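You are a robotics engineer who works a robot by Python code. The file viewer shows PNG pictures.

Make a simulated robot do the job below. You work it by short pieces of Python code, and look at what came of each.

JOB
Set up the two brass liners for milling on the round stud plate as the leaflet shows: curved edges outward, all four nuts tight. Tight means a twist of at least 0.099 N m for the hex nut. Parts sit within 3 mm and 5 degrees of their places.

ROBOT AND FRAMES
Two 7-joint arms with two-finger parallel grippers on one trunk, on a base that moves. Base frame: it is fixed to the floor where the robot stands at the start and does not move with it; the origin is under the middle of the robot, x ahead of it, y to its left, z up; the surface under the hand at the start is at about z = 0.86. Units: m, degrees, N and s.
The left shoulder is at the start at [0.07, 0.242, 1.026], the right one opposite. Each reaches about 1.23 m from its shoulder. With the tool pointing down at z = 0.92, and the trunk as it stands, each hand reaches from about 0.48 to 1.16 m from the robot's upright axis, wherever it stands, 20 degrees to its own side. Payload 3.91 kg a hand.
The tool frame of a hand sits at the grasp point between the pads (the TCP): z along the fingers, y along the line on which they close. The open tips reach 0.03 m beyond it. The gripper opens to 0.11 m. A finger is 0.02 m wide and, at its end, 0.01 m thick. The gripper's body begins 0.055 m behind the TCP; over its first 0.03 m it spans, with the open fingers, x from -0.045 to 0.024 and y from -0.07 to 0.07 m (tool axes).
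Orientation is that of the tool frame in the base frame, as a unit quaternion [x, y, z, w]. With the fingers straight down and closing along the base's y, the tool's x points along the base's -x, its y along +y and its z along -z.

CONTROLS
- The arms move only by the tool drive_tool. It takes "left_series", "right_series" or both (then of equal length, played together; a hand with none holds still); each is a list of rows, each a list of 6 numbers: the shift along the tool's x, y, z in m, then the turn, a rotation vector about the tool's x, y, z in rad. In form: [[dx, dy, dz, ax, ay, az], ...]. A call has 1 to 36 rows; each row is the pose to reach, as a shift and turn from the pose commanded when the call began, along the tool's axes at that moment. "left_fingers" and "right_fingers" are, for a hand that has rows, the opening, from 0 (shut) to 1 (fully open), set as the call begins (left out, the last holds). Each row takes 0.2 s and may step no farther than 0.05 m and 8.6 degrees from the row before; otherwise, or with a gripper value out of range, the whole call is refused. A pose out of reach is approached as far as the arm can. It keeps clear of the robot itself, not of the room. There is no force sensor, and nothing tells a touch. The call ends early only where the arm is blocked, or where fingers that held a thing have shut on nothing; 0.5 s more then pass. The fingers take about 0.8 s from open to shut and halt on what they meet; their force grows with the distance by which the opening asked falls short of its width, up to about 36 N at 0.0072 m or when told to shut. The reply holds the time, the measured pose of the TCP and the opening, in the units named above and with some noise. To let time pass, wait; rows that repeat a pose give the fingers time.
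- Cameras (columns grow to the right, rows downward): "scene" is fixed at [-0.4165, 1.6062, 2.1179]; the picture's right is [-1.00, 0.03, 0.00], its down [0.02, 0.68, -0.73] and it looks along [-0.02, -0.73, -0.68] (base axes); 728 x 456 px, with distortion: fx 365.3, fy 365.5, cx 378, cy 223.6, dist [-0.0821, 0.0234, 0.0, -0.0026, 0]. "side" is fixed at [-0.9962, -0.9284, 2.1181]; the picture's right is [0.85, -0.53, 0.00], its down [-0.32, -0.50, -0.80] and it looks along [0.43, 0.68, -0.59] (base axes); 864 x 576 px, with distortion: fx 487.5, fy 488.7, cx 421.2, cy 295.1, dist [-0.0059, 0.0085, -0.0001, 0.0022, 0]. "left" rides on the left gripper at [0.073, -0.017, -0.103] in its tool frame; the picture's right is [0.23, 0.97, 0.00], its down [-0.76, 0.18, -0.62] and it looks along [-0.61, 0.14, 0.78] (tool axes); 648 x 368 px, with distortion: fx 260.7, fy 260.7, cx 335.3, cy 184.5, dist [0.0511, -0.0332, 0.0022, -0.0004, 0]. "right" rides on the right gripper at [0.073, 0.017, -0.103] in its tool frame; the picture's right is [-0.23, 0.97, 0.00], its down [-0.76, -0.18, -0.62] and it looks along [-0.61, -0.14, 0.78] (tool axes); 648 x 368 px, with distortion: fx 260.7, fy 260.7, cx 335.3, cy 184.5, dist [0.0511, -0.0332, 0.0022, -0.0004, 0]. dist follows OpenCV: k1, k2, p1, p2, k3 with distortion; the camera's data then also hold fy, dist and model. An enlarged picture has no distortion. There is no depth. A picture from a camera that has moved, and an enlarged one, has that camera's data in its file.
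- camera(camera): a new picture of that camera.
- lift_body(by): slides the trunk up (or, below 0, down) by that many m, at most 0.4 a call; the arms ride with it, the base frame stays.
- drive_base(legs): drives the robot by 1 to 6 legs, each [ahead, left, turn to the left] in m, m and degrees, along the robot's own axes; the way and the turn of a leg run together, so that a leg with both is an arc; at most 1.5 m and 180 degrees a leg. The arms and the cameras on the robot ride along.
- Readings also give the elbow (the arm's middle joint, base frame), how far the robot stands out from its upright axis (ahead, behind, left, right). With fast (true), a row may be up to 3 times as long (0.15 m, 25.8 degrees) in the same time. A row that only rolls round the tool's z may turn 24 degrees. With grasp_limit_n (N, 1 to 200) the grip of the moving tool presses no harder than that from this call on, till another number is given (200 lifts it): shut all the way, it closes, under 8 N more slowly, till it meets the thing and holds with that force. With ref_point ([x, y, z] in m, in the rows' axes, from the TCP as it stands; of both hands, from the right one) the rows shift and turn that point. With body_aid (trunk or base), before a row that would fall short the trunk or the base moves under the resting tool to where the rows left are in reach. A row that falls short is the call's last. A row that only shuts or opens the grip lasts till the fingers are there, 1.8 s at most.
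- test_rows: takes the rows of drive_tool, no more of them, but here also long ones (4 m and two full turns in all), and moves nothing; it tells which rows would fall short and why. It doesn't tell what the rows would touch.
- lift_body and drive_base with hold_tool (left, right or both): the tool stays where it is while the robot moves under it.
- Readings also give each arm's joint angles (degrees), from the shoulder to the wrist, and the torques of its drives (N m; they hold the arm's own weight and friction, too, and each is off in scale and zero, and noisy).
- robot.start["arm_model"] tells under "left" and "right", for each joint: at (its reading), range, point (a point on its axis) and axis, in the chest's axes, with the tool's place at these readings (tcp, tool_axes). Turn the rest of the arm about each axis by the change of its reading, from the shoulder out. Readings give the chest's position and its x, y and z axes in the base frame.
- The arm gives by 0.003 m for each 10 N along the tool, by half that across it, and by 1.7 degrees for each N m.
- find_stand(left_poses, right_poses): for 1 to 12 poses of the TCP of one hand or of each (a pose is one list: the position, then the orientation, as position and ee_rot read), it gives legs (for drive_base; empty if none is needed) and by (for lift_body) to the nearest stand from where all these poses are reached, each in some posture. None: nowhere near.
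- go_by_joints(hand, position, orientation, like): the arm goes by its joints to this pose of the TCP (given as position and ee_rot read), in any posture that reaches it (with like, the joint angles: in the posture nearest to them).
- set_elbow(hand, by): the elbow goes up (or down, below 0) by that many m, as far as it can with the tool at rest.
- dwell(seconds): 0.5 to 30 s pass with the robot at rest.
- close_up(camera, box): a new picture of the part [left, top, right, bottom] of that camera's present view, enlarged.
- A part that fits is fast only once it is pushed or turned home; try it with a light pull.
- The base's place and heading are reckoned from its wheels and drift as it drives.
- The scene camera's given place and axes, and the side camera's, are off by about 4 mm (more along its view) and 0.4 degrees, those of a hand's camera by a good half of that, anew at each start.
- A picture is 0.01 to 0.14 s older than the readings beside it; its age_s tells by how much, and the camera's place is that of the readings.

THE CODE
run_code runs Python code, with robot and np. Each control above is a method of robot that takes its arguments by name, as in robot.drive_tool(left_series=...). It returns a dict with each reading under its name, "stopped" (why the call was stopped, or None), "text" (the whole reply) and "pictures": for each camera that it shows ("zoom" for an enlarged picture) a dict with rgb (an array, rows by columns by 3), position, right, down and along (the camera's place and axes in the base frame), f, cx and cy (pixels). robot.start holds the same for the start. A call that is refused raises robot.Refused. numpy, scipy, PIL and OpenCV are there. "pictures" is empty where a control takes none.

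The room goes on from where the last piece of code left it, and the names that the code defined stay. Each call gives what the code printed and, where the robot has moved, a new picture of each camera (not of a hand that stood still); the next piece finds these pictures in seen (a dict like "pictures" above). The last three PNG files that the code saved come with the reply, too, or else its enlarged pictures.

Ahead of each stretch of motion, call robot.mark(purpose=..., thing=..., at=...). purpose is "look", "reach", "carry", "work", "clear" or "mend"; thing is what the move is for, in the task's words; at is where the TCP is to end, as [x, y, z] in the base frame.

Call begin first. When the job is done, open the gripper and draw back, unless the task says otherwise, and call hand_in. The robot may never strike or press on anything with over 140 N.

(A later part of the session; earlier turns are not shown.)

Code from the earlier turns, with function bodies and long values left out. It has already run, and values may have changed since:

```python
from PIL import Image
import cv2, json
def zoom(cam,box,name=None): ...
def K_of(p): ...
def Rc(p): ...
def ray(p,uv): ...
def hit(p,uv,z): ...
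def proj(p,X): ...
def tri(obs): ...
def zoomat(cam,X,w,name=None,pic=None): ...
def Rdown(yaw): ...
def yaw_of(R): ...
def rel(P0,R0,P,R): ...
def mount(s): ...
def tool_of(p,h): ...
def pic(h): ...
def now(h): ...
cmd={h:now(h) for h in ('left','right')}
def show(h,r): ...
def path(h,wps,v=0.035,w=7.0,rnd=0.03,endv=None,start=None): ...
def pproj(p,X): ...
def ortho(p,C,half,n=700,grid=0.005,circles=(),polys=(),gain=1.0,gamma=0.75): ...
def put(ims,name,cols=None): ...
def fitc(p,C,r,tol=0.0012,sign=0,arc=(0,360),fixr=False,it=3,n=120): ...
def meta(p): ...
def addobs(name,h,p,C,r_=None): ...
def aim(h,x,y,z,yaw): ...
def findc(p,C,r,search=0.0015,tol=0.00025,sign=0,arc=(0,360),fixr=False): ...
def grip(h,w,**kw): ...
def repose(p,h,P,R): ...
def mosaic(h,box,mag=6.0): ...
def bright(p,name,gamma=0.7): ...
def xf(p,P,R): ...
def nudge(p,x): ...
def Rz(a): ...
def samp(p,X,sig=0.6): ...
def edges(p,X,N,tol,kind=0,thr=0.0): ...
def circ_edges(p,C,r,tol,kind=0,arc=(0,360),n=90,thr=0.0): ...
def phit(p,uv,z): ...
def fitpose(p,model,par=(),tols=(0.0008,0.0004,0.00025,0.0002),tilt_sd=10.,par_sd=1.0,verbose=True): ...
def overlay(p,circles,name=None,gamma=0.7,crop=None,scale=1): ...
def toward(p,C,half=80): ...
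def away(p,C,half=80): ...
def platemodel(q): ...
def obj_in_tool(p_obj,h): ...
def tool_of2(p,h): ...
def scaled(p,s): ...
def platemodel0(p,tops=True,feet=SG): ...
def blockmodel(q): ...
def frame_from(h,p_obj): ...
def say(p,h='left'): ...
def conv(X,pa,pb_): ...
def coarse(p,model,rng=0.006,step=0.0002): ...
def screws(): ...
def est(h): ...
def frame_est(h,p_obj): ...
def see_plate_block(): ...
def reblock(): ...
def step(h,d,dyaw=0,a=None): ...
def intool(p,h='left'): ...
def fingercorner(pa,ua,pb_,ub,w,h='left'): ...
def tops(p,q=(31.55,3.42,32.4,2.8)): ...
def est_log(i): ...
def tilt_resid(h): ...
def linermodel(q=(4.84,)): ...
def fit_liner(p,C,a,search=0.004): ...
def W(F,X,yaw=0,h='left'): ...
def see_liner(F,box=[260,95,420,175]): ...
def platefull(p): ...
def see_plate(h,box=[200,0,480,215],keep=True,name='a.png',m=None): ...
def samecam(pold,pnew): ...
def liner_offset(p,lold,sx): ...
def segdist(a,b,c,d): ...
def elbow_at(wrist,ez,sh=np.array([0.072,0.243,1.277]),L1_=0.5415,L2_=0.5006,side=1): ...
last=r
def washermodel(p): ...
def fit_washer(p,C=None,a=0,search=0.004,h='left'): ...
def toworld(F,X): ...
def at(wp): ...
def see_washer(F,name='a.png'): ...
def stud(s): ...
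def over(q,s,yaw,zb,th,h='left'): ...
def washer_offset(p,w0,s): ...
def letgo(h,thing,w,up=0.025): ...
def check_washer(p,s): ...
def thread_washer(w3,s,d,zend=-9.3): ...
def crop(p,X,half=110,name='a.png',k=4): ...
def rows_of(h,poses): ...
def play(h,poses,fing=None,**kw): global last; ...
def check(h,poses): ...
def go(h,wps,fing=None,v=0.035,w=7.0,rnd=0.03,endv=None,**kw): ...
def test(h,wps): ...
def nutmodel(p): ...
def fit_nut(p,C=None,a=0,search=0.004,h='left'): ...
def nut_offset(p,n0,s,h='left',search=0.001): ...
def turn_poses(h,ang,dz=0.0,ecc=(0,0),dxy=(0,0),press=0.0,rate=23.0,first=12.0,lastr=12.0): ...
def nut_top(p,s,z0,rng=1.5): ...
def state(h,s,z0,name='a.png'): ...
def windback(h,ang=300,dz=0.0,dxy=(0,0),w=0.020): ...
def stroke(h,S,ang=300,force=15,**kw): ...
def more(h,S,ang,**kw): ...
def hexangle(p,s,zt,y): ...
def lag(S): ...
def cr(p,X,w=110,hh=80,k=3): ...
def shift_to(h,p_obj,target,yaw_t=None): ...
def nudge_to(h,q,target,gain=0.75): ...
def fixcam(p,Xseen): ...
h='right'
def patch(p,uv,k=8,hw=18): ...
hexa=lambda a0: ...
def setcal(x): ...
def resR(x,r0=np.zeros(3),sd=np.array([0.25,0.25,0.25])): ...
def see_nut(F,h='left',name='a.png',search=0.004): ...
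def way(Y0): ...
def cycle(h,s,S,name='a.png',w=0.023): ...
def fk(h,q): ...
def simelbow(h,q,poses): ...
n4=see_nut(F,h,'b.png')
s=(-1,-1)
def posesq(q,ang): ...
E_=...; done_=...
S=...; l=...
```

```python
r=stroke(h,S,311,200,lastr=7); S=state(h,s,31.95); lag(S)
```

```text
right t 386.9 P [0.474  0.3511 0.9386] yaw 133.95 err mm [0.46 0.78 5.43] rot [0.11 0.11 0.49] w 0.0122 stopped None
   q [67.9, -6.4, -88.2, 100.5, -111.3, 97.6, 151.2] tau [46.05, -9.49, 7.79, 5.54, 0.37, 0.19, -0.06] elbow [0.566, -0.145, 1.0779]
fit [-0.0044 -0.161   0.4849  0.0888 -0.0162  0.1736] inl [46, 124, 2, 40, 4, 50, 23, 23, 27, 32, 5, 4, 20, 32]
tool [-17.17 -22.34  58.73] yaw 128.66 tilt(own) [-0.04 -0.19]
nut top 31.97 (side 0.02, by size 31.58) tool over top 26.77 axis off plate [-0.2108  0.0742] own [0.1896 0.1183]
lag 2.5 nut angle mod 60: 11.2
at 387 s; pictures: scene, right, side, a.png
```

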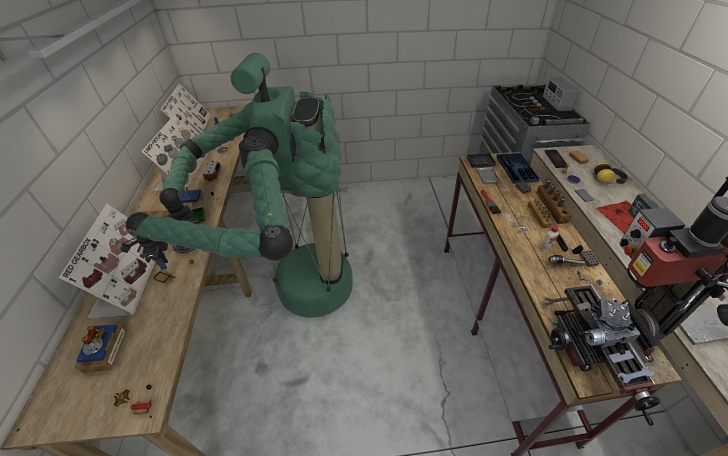

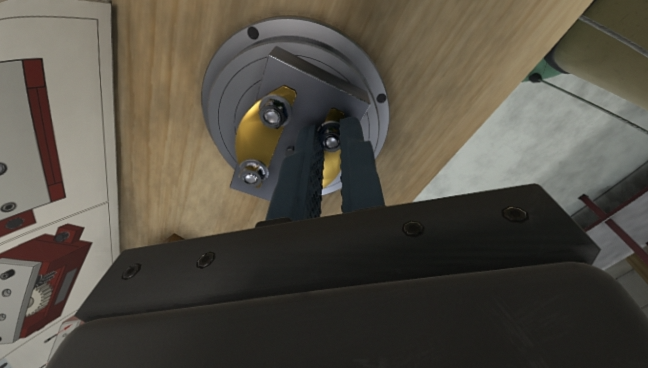

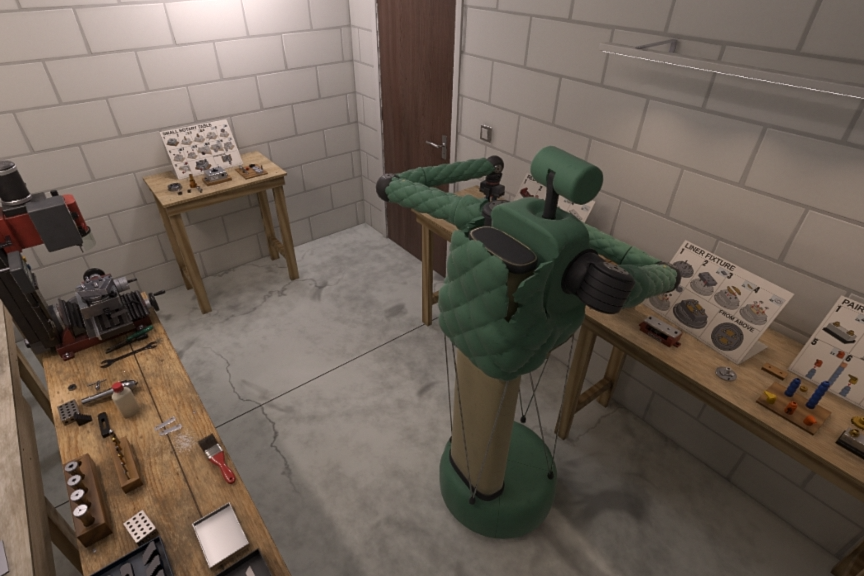

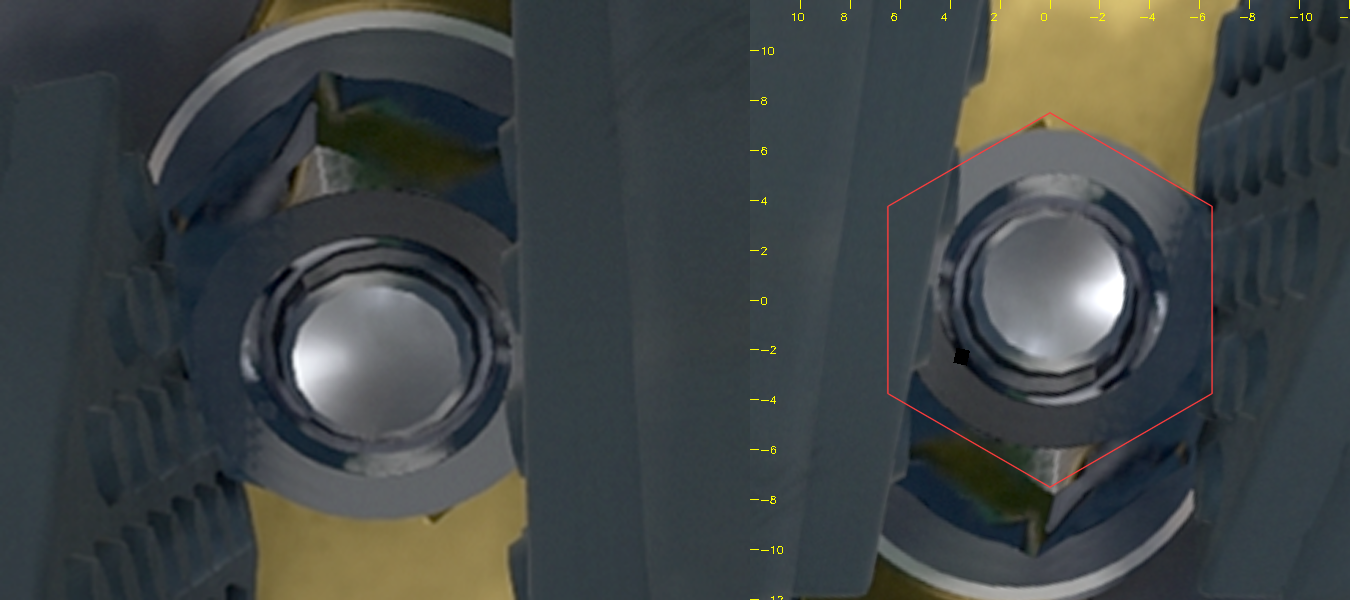

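```python
P,R=cmd[h]; y0=yaw_of(R); end=(0.47,0.35,1.09,y0)
letgo(h,'fourth hex nut',0.0215)
robot.mark(purpose='clear',thing='fourth hex nut',at=at(end))
poses=path(h,[end],0.035,7); check(h,poses)
r=play(h,poses,0.11,left_series=[[0.0]*6]*len(poses),left_fingers=1.0)
p=see_plate(h,box=[230,0,450,160],name=None)
Image.fromarray((255*(p['rgb']/255.)**0.7).astype('uint8')).save('a.png')
put([ortho(p,[0,0,0.0225],0.055,900,0.01,gain=1.3)],'b.png')
for s_ in [(-1,1),(1,1),(1,-1),(-1,-1)]: print(s_,nut_top(p,s_,31.95),hexangle(p,s_,31.95,133.5-5.4)+133.5-5.4-120)
print(r['text'])
```

```text
right t 388.1 P [0.4743 0.3506 0.9635] yaw 133.29 err mm [0.81 0.25 5.32] rot [ 0.07  0.16 -0.17] w 0.0213 stopped None
   q [69.1, -6.7, -86.5, 101.2, -109.8, 99.2, 152.3] tau [46.08, -11.36, 8.69, 5.69, 0.23, -0.14, -0.44] elbow [0.5698, -0.1423, 1.0857]
right t 389.8 P [0.4718 0.3487 1.0932] yaw 133.46 err mm [ 1.77 -1.29  3.21] rot [-0.09 -0.13 -0.01] w 0.1095 stopped None
   q [83.6, -7.5, -83.7, 103.3, -95.3, 98.2, 156.8] tau [50.54, -4.27, 8.44, 3.24, 0.24, -0.04, -0.49] elbow [0.5938, -0.1373, 1.2201]
fit [ 0.2776 -0.1419  0.8365  0.1541 -0.0504  0.1482] inl [104, 168, 32, 52, 29, 60, 38, 18, 39, 23, 36, 21, 37, 22]
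tool [-21.25 -22.78 215.  ] yaw 128.02 tilt(own) [-0.2   0.09]
(-1, 1) (np.float64(31.811397267148543), np.float64(0.01595162316454878), np.float64(31.88174981090991)) 11.849999999999994
(1, 1) (np.float64(32.44292623772221), np.float64(0.17792245812248375), np.float64(25.208881039658905)) 13.099999999999994
(1, -1) (np.float64(31.670689489275816), np.float64(0.033528905506356635), np.float64(31.49303539438192)) 10.599999999999994
(-1, -1) (np.float64(31.86220873355905), np.float64(0.0027387045280998085), np.float64(31.779550205507046)) 15.849999999999994
time: 389.8
left_position: [0.3992, 0.6807, 1.0808]
left_ee_rot: [0.991, 0.137, 0.0, -0.002]
left_width: 0.11
left_joint angles: [96.2, 112.5, -93.9, 126.5, 88.5, -92.7, -150.3]
left_joint torques: [0.38, -6.42, 18.66, 2.34, -0.46, 0.43, -0.44]
left_elbow: [-0.1039, 0.7545, 1.2533]
right_position: [0.4711, 0.3509, 1.0946]
right_ee_rot: [0.918, -0.397, 0.002, 0.0]
right_width: 0.1095
right_joint angles: [83.6, -7.5, -83.7, 103.3, -95.3, 98.2, 156.8]
right_joint torques: [50.54, -4.27, 8.44, 3.24, 0.24, -0.04, -0.49]
right_elbow: [0.5938, -0.1373, 1.2201]
left joints allow a turn about the tool's z of: [20.0, -320.0]
right joints allow a turn about the tool's z of: [20.0, -320.0]
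trunk travel left (down, up): [-0.721, 0.219]
robot x, y, heading: [0.0002, 0.0009, -0.0]
stands out: [0.688, 0.27, 0.838, 0.311]
chest position: [0.0077, 0.0084, 1.2743]
chest axes: [[1.0, 0.0, -0.0058], [0.0, 1.0, -0.0066], [0.0058, 0.0066, 1.0]]
at 390 s; pictures: scene, right, left, side, a.png, b.png
```

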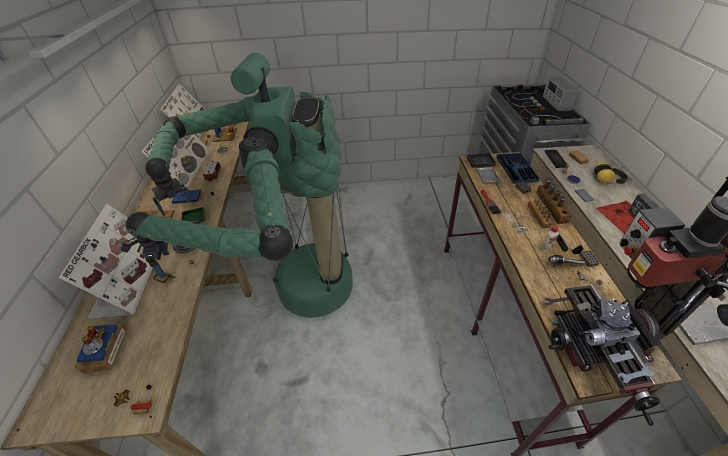

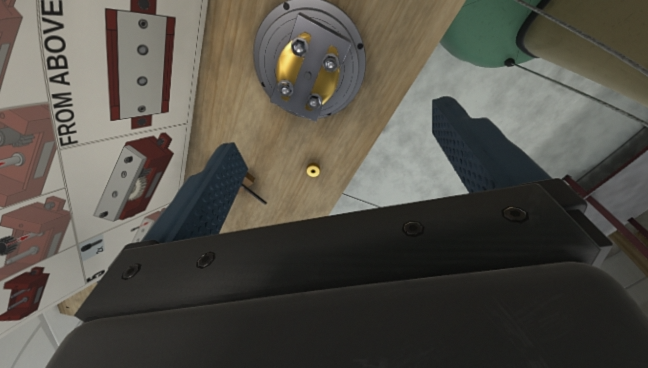

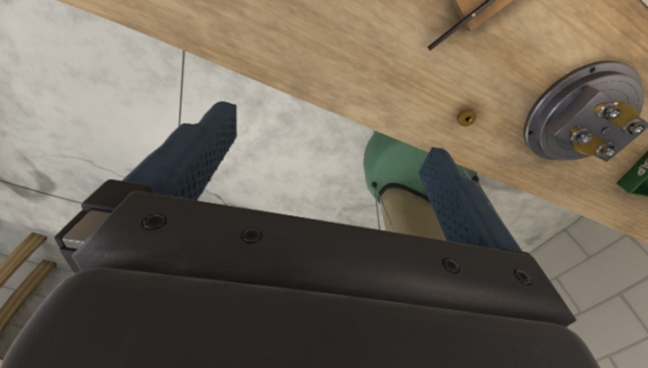

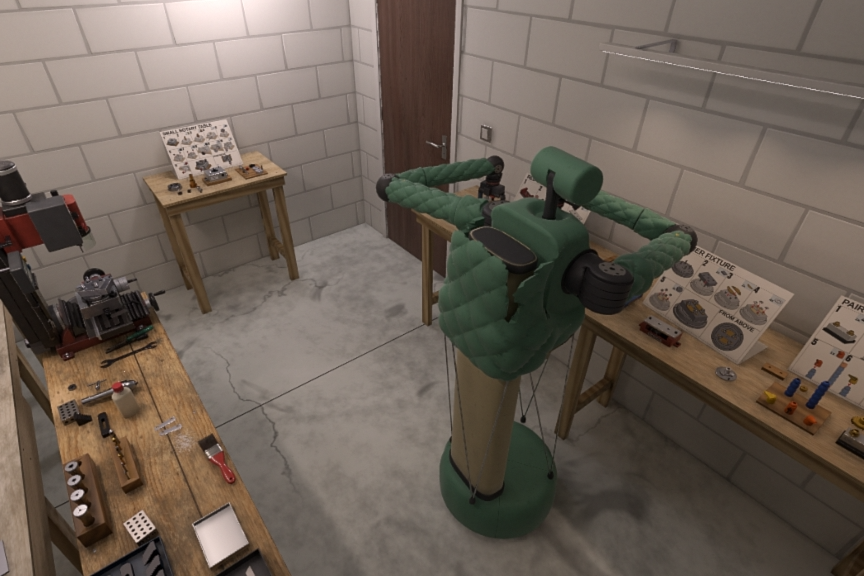

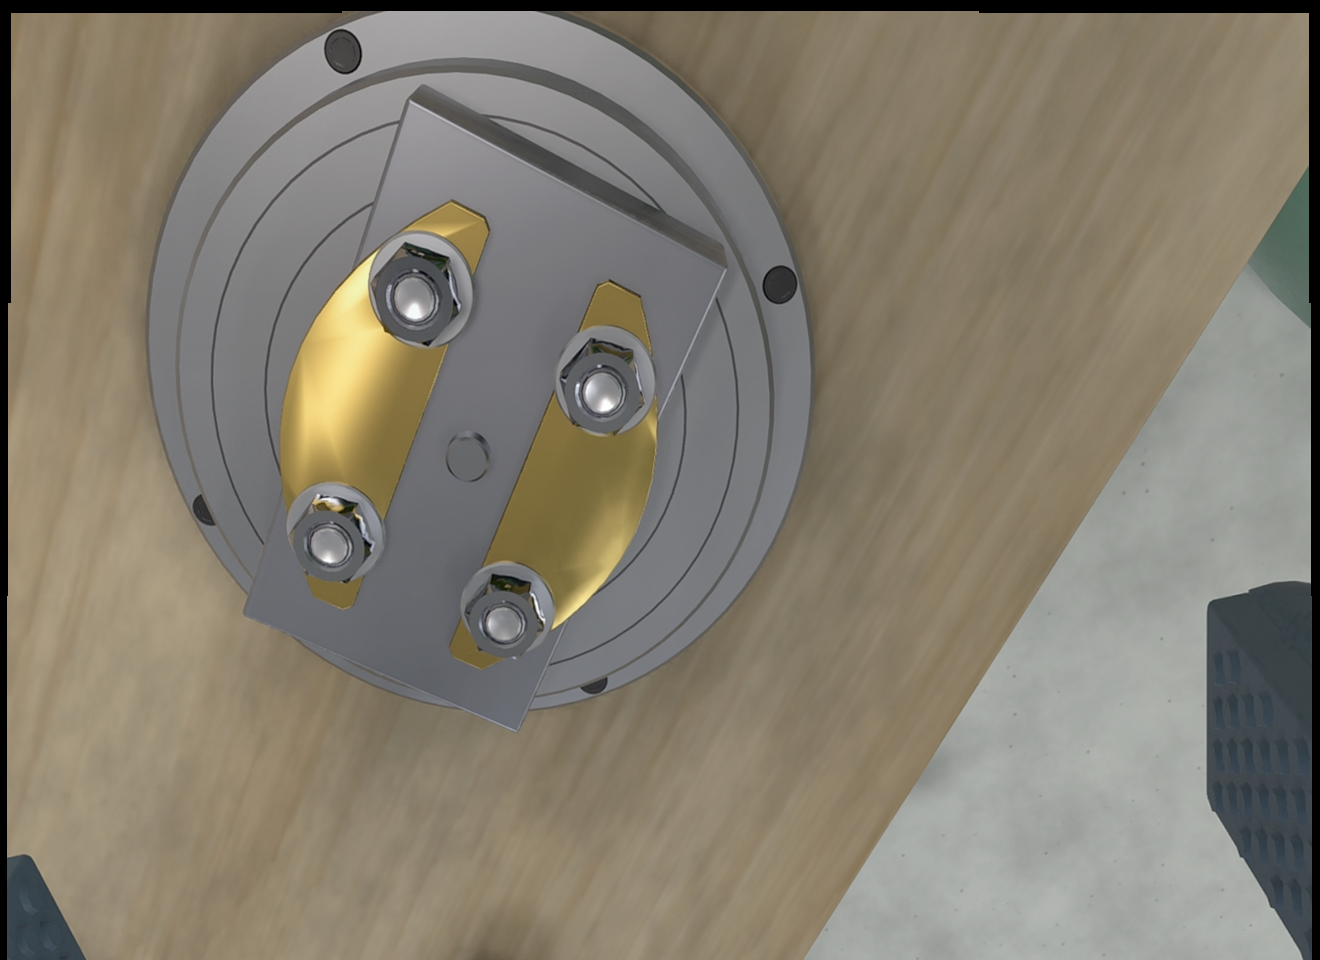

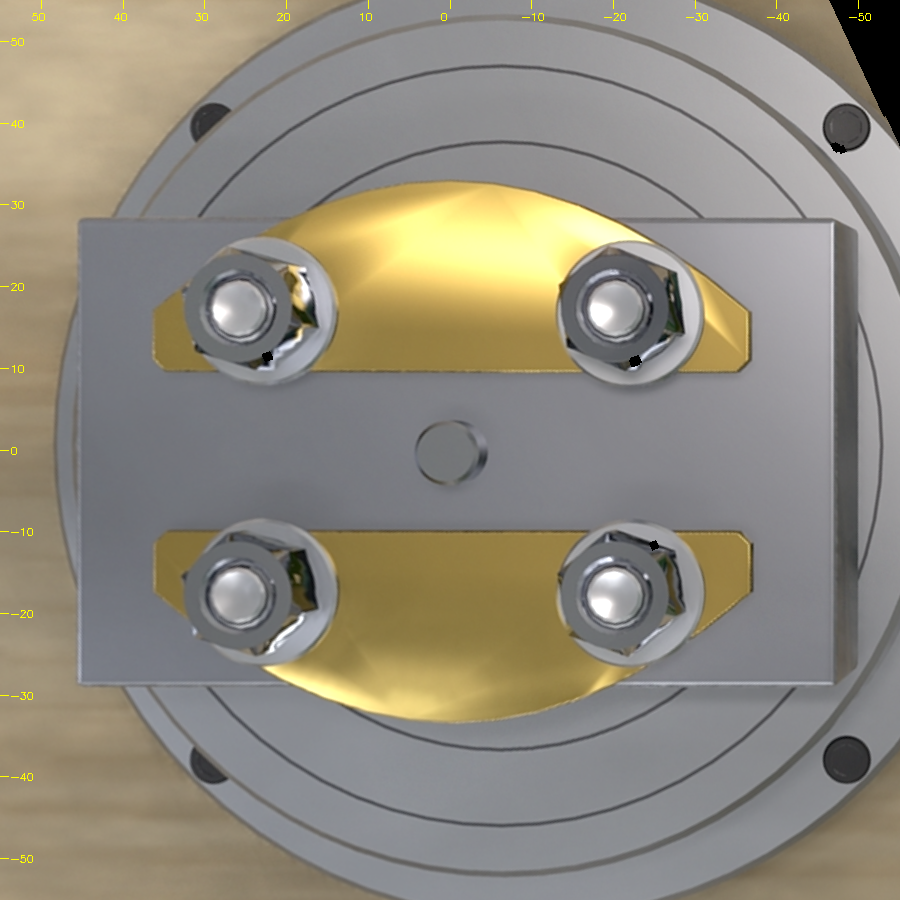

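```python
ims=[]
for s_,a0 in [((-1,1),11.5),((1,1),13.0),((1,-1),8.9),((-1,-1),11.2)]:
    q=xf(p,np.r_[stud(s_)[:2],0.03192],Rz(a0+120)); ims.append(ortho(q,[0,0,-0.0008],0.011,450,0.002,polys=hexa(0),gain=1.3))
put(ims,'a.png',2)
s0=robot.start['pictures']; c1=robot.camera(camera='scene')['pictures']['scene']; c2=robot.camera(camera='side')['pictures']['side']
up=lambda im,b_,sz:cv2.resize(im[b_[1]:b_[3],b_[0]:b_[2]],sz,interpolation=cv2.INTER_CUBIC)
put([up(s0['scene']['rgb'],(20,80,280,440),(650,900)),up(c1['rgb'],(20,80,280,440),(650,900))],'b.png')
put([up(s0['side']['rgb'],(570,230,864,470),(735,600)),up(c2['rgb'],(570,230,864,470),(735,600))],'c.png')
```

```text
at 390 s; pictures: a.png, b.png, c.png
```

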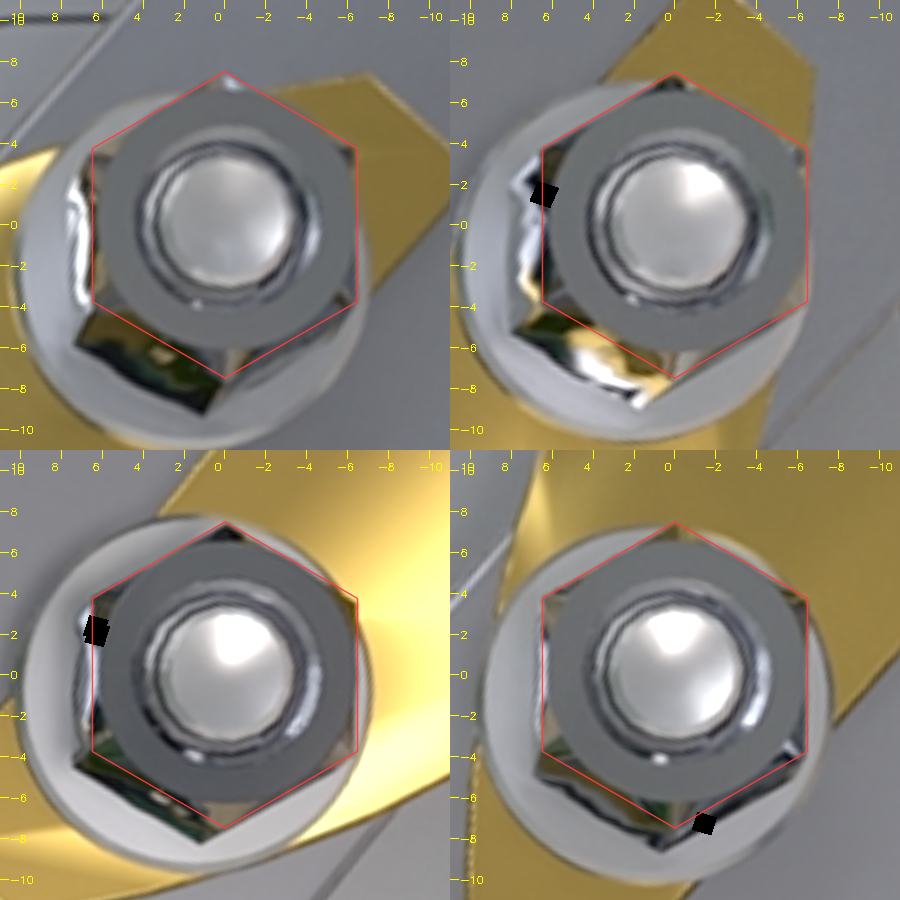

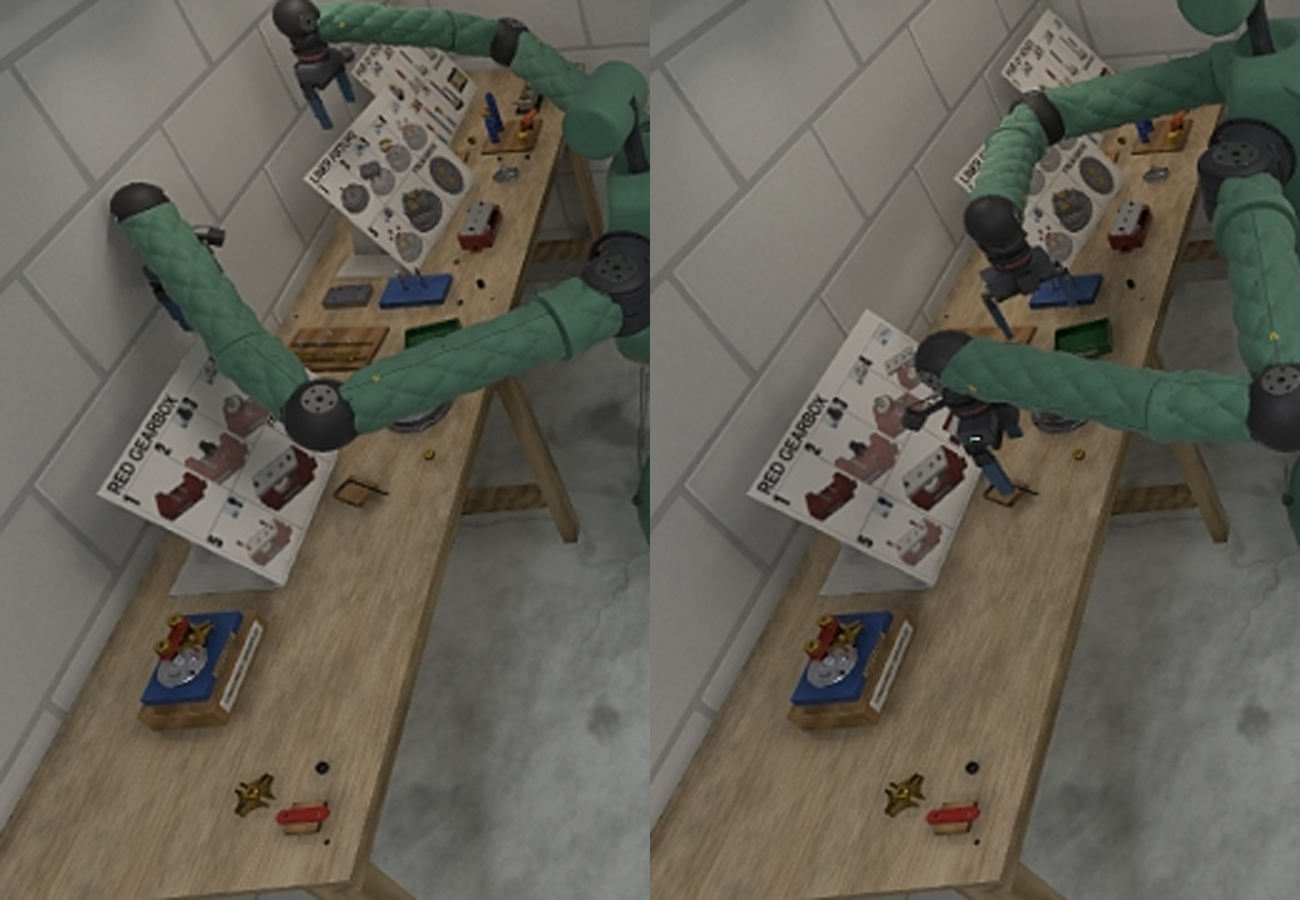

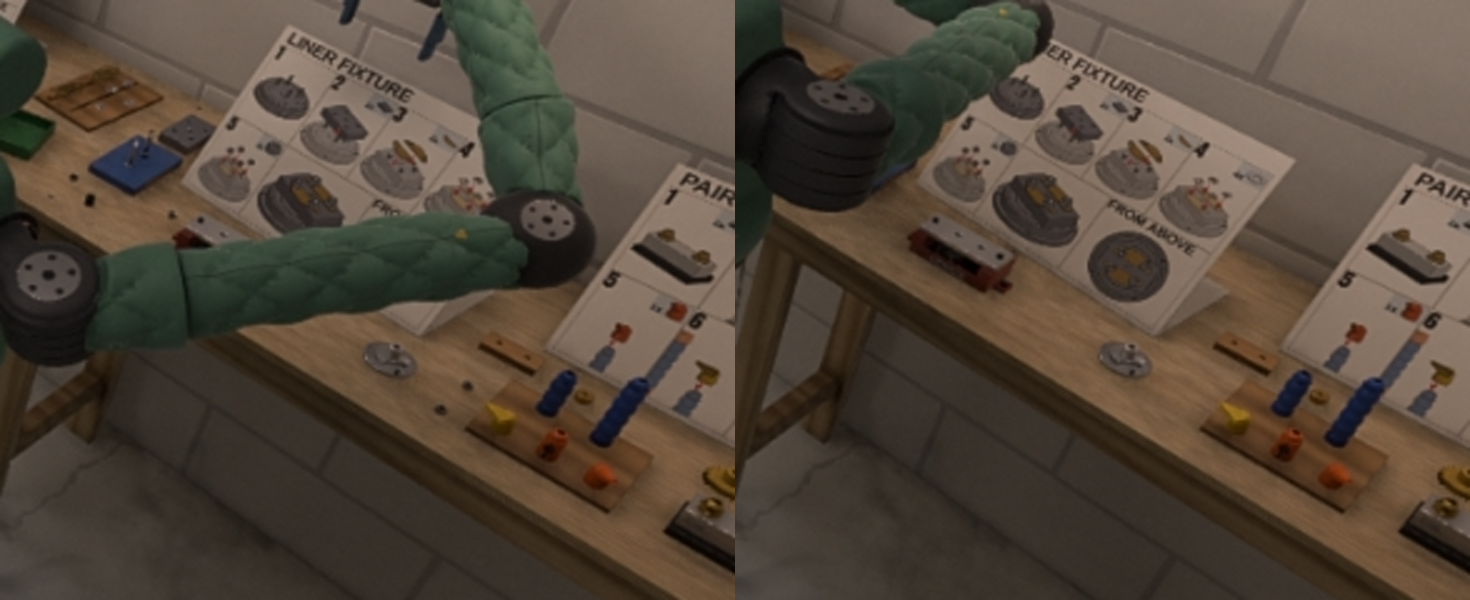

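Request:
hand_in()

```text
Handed in.
```

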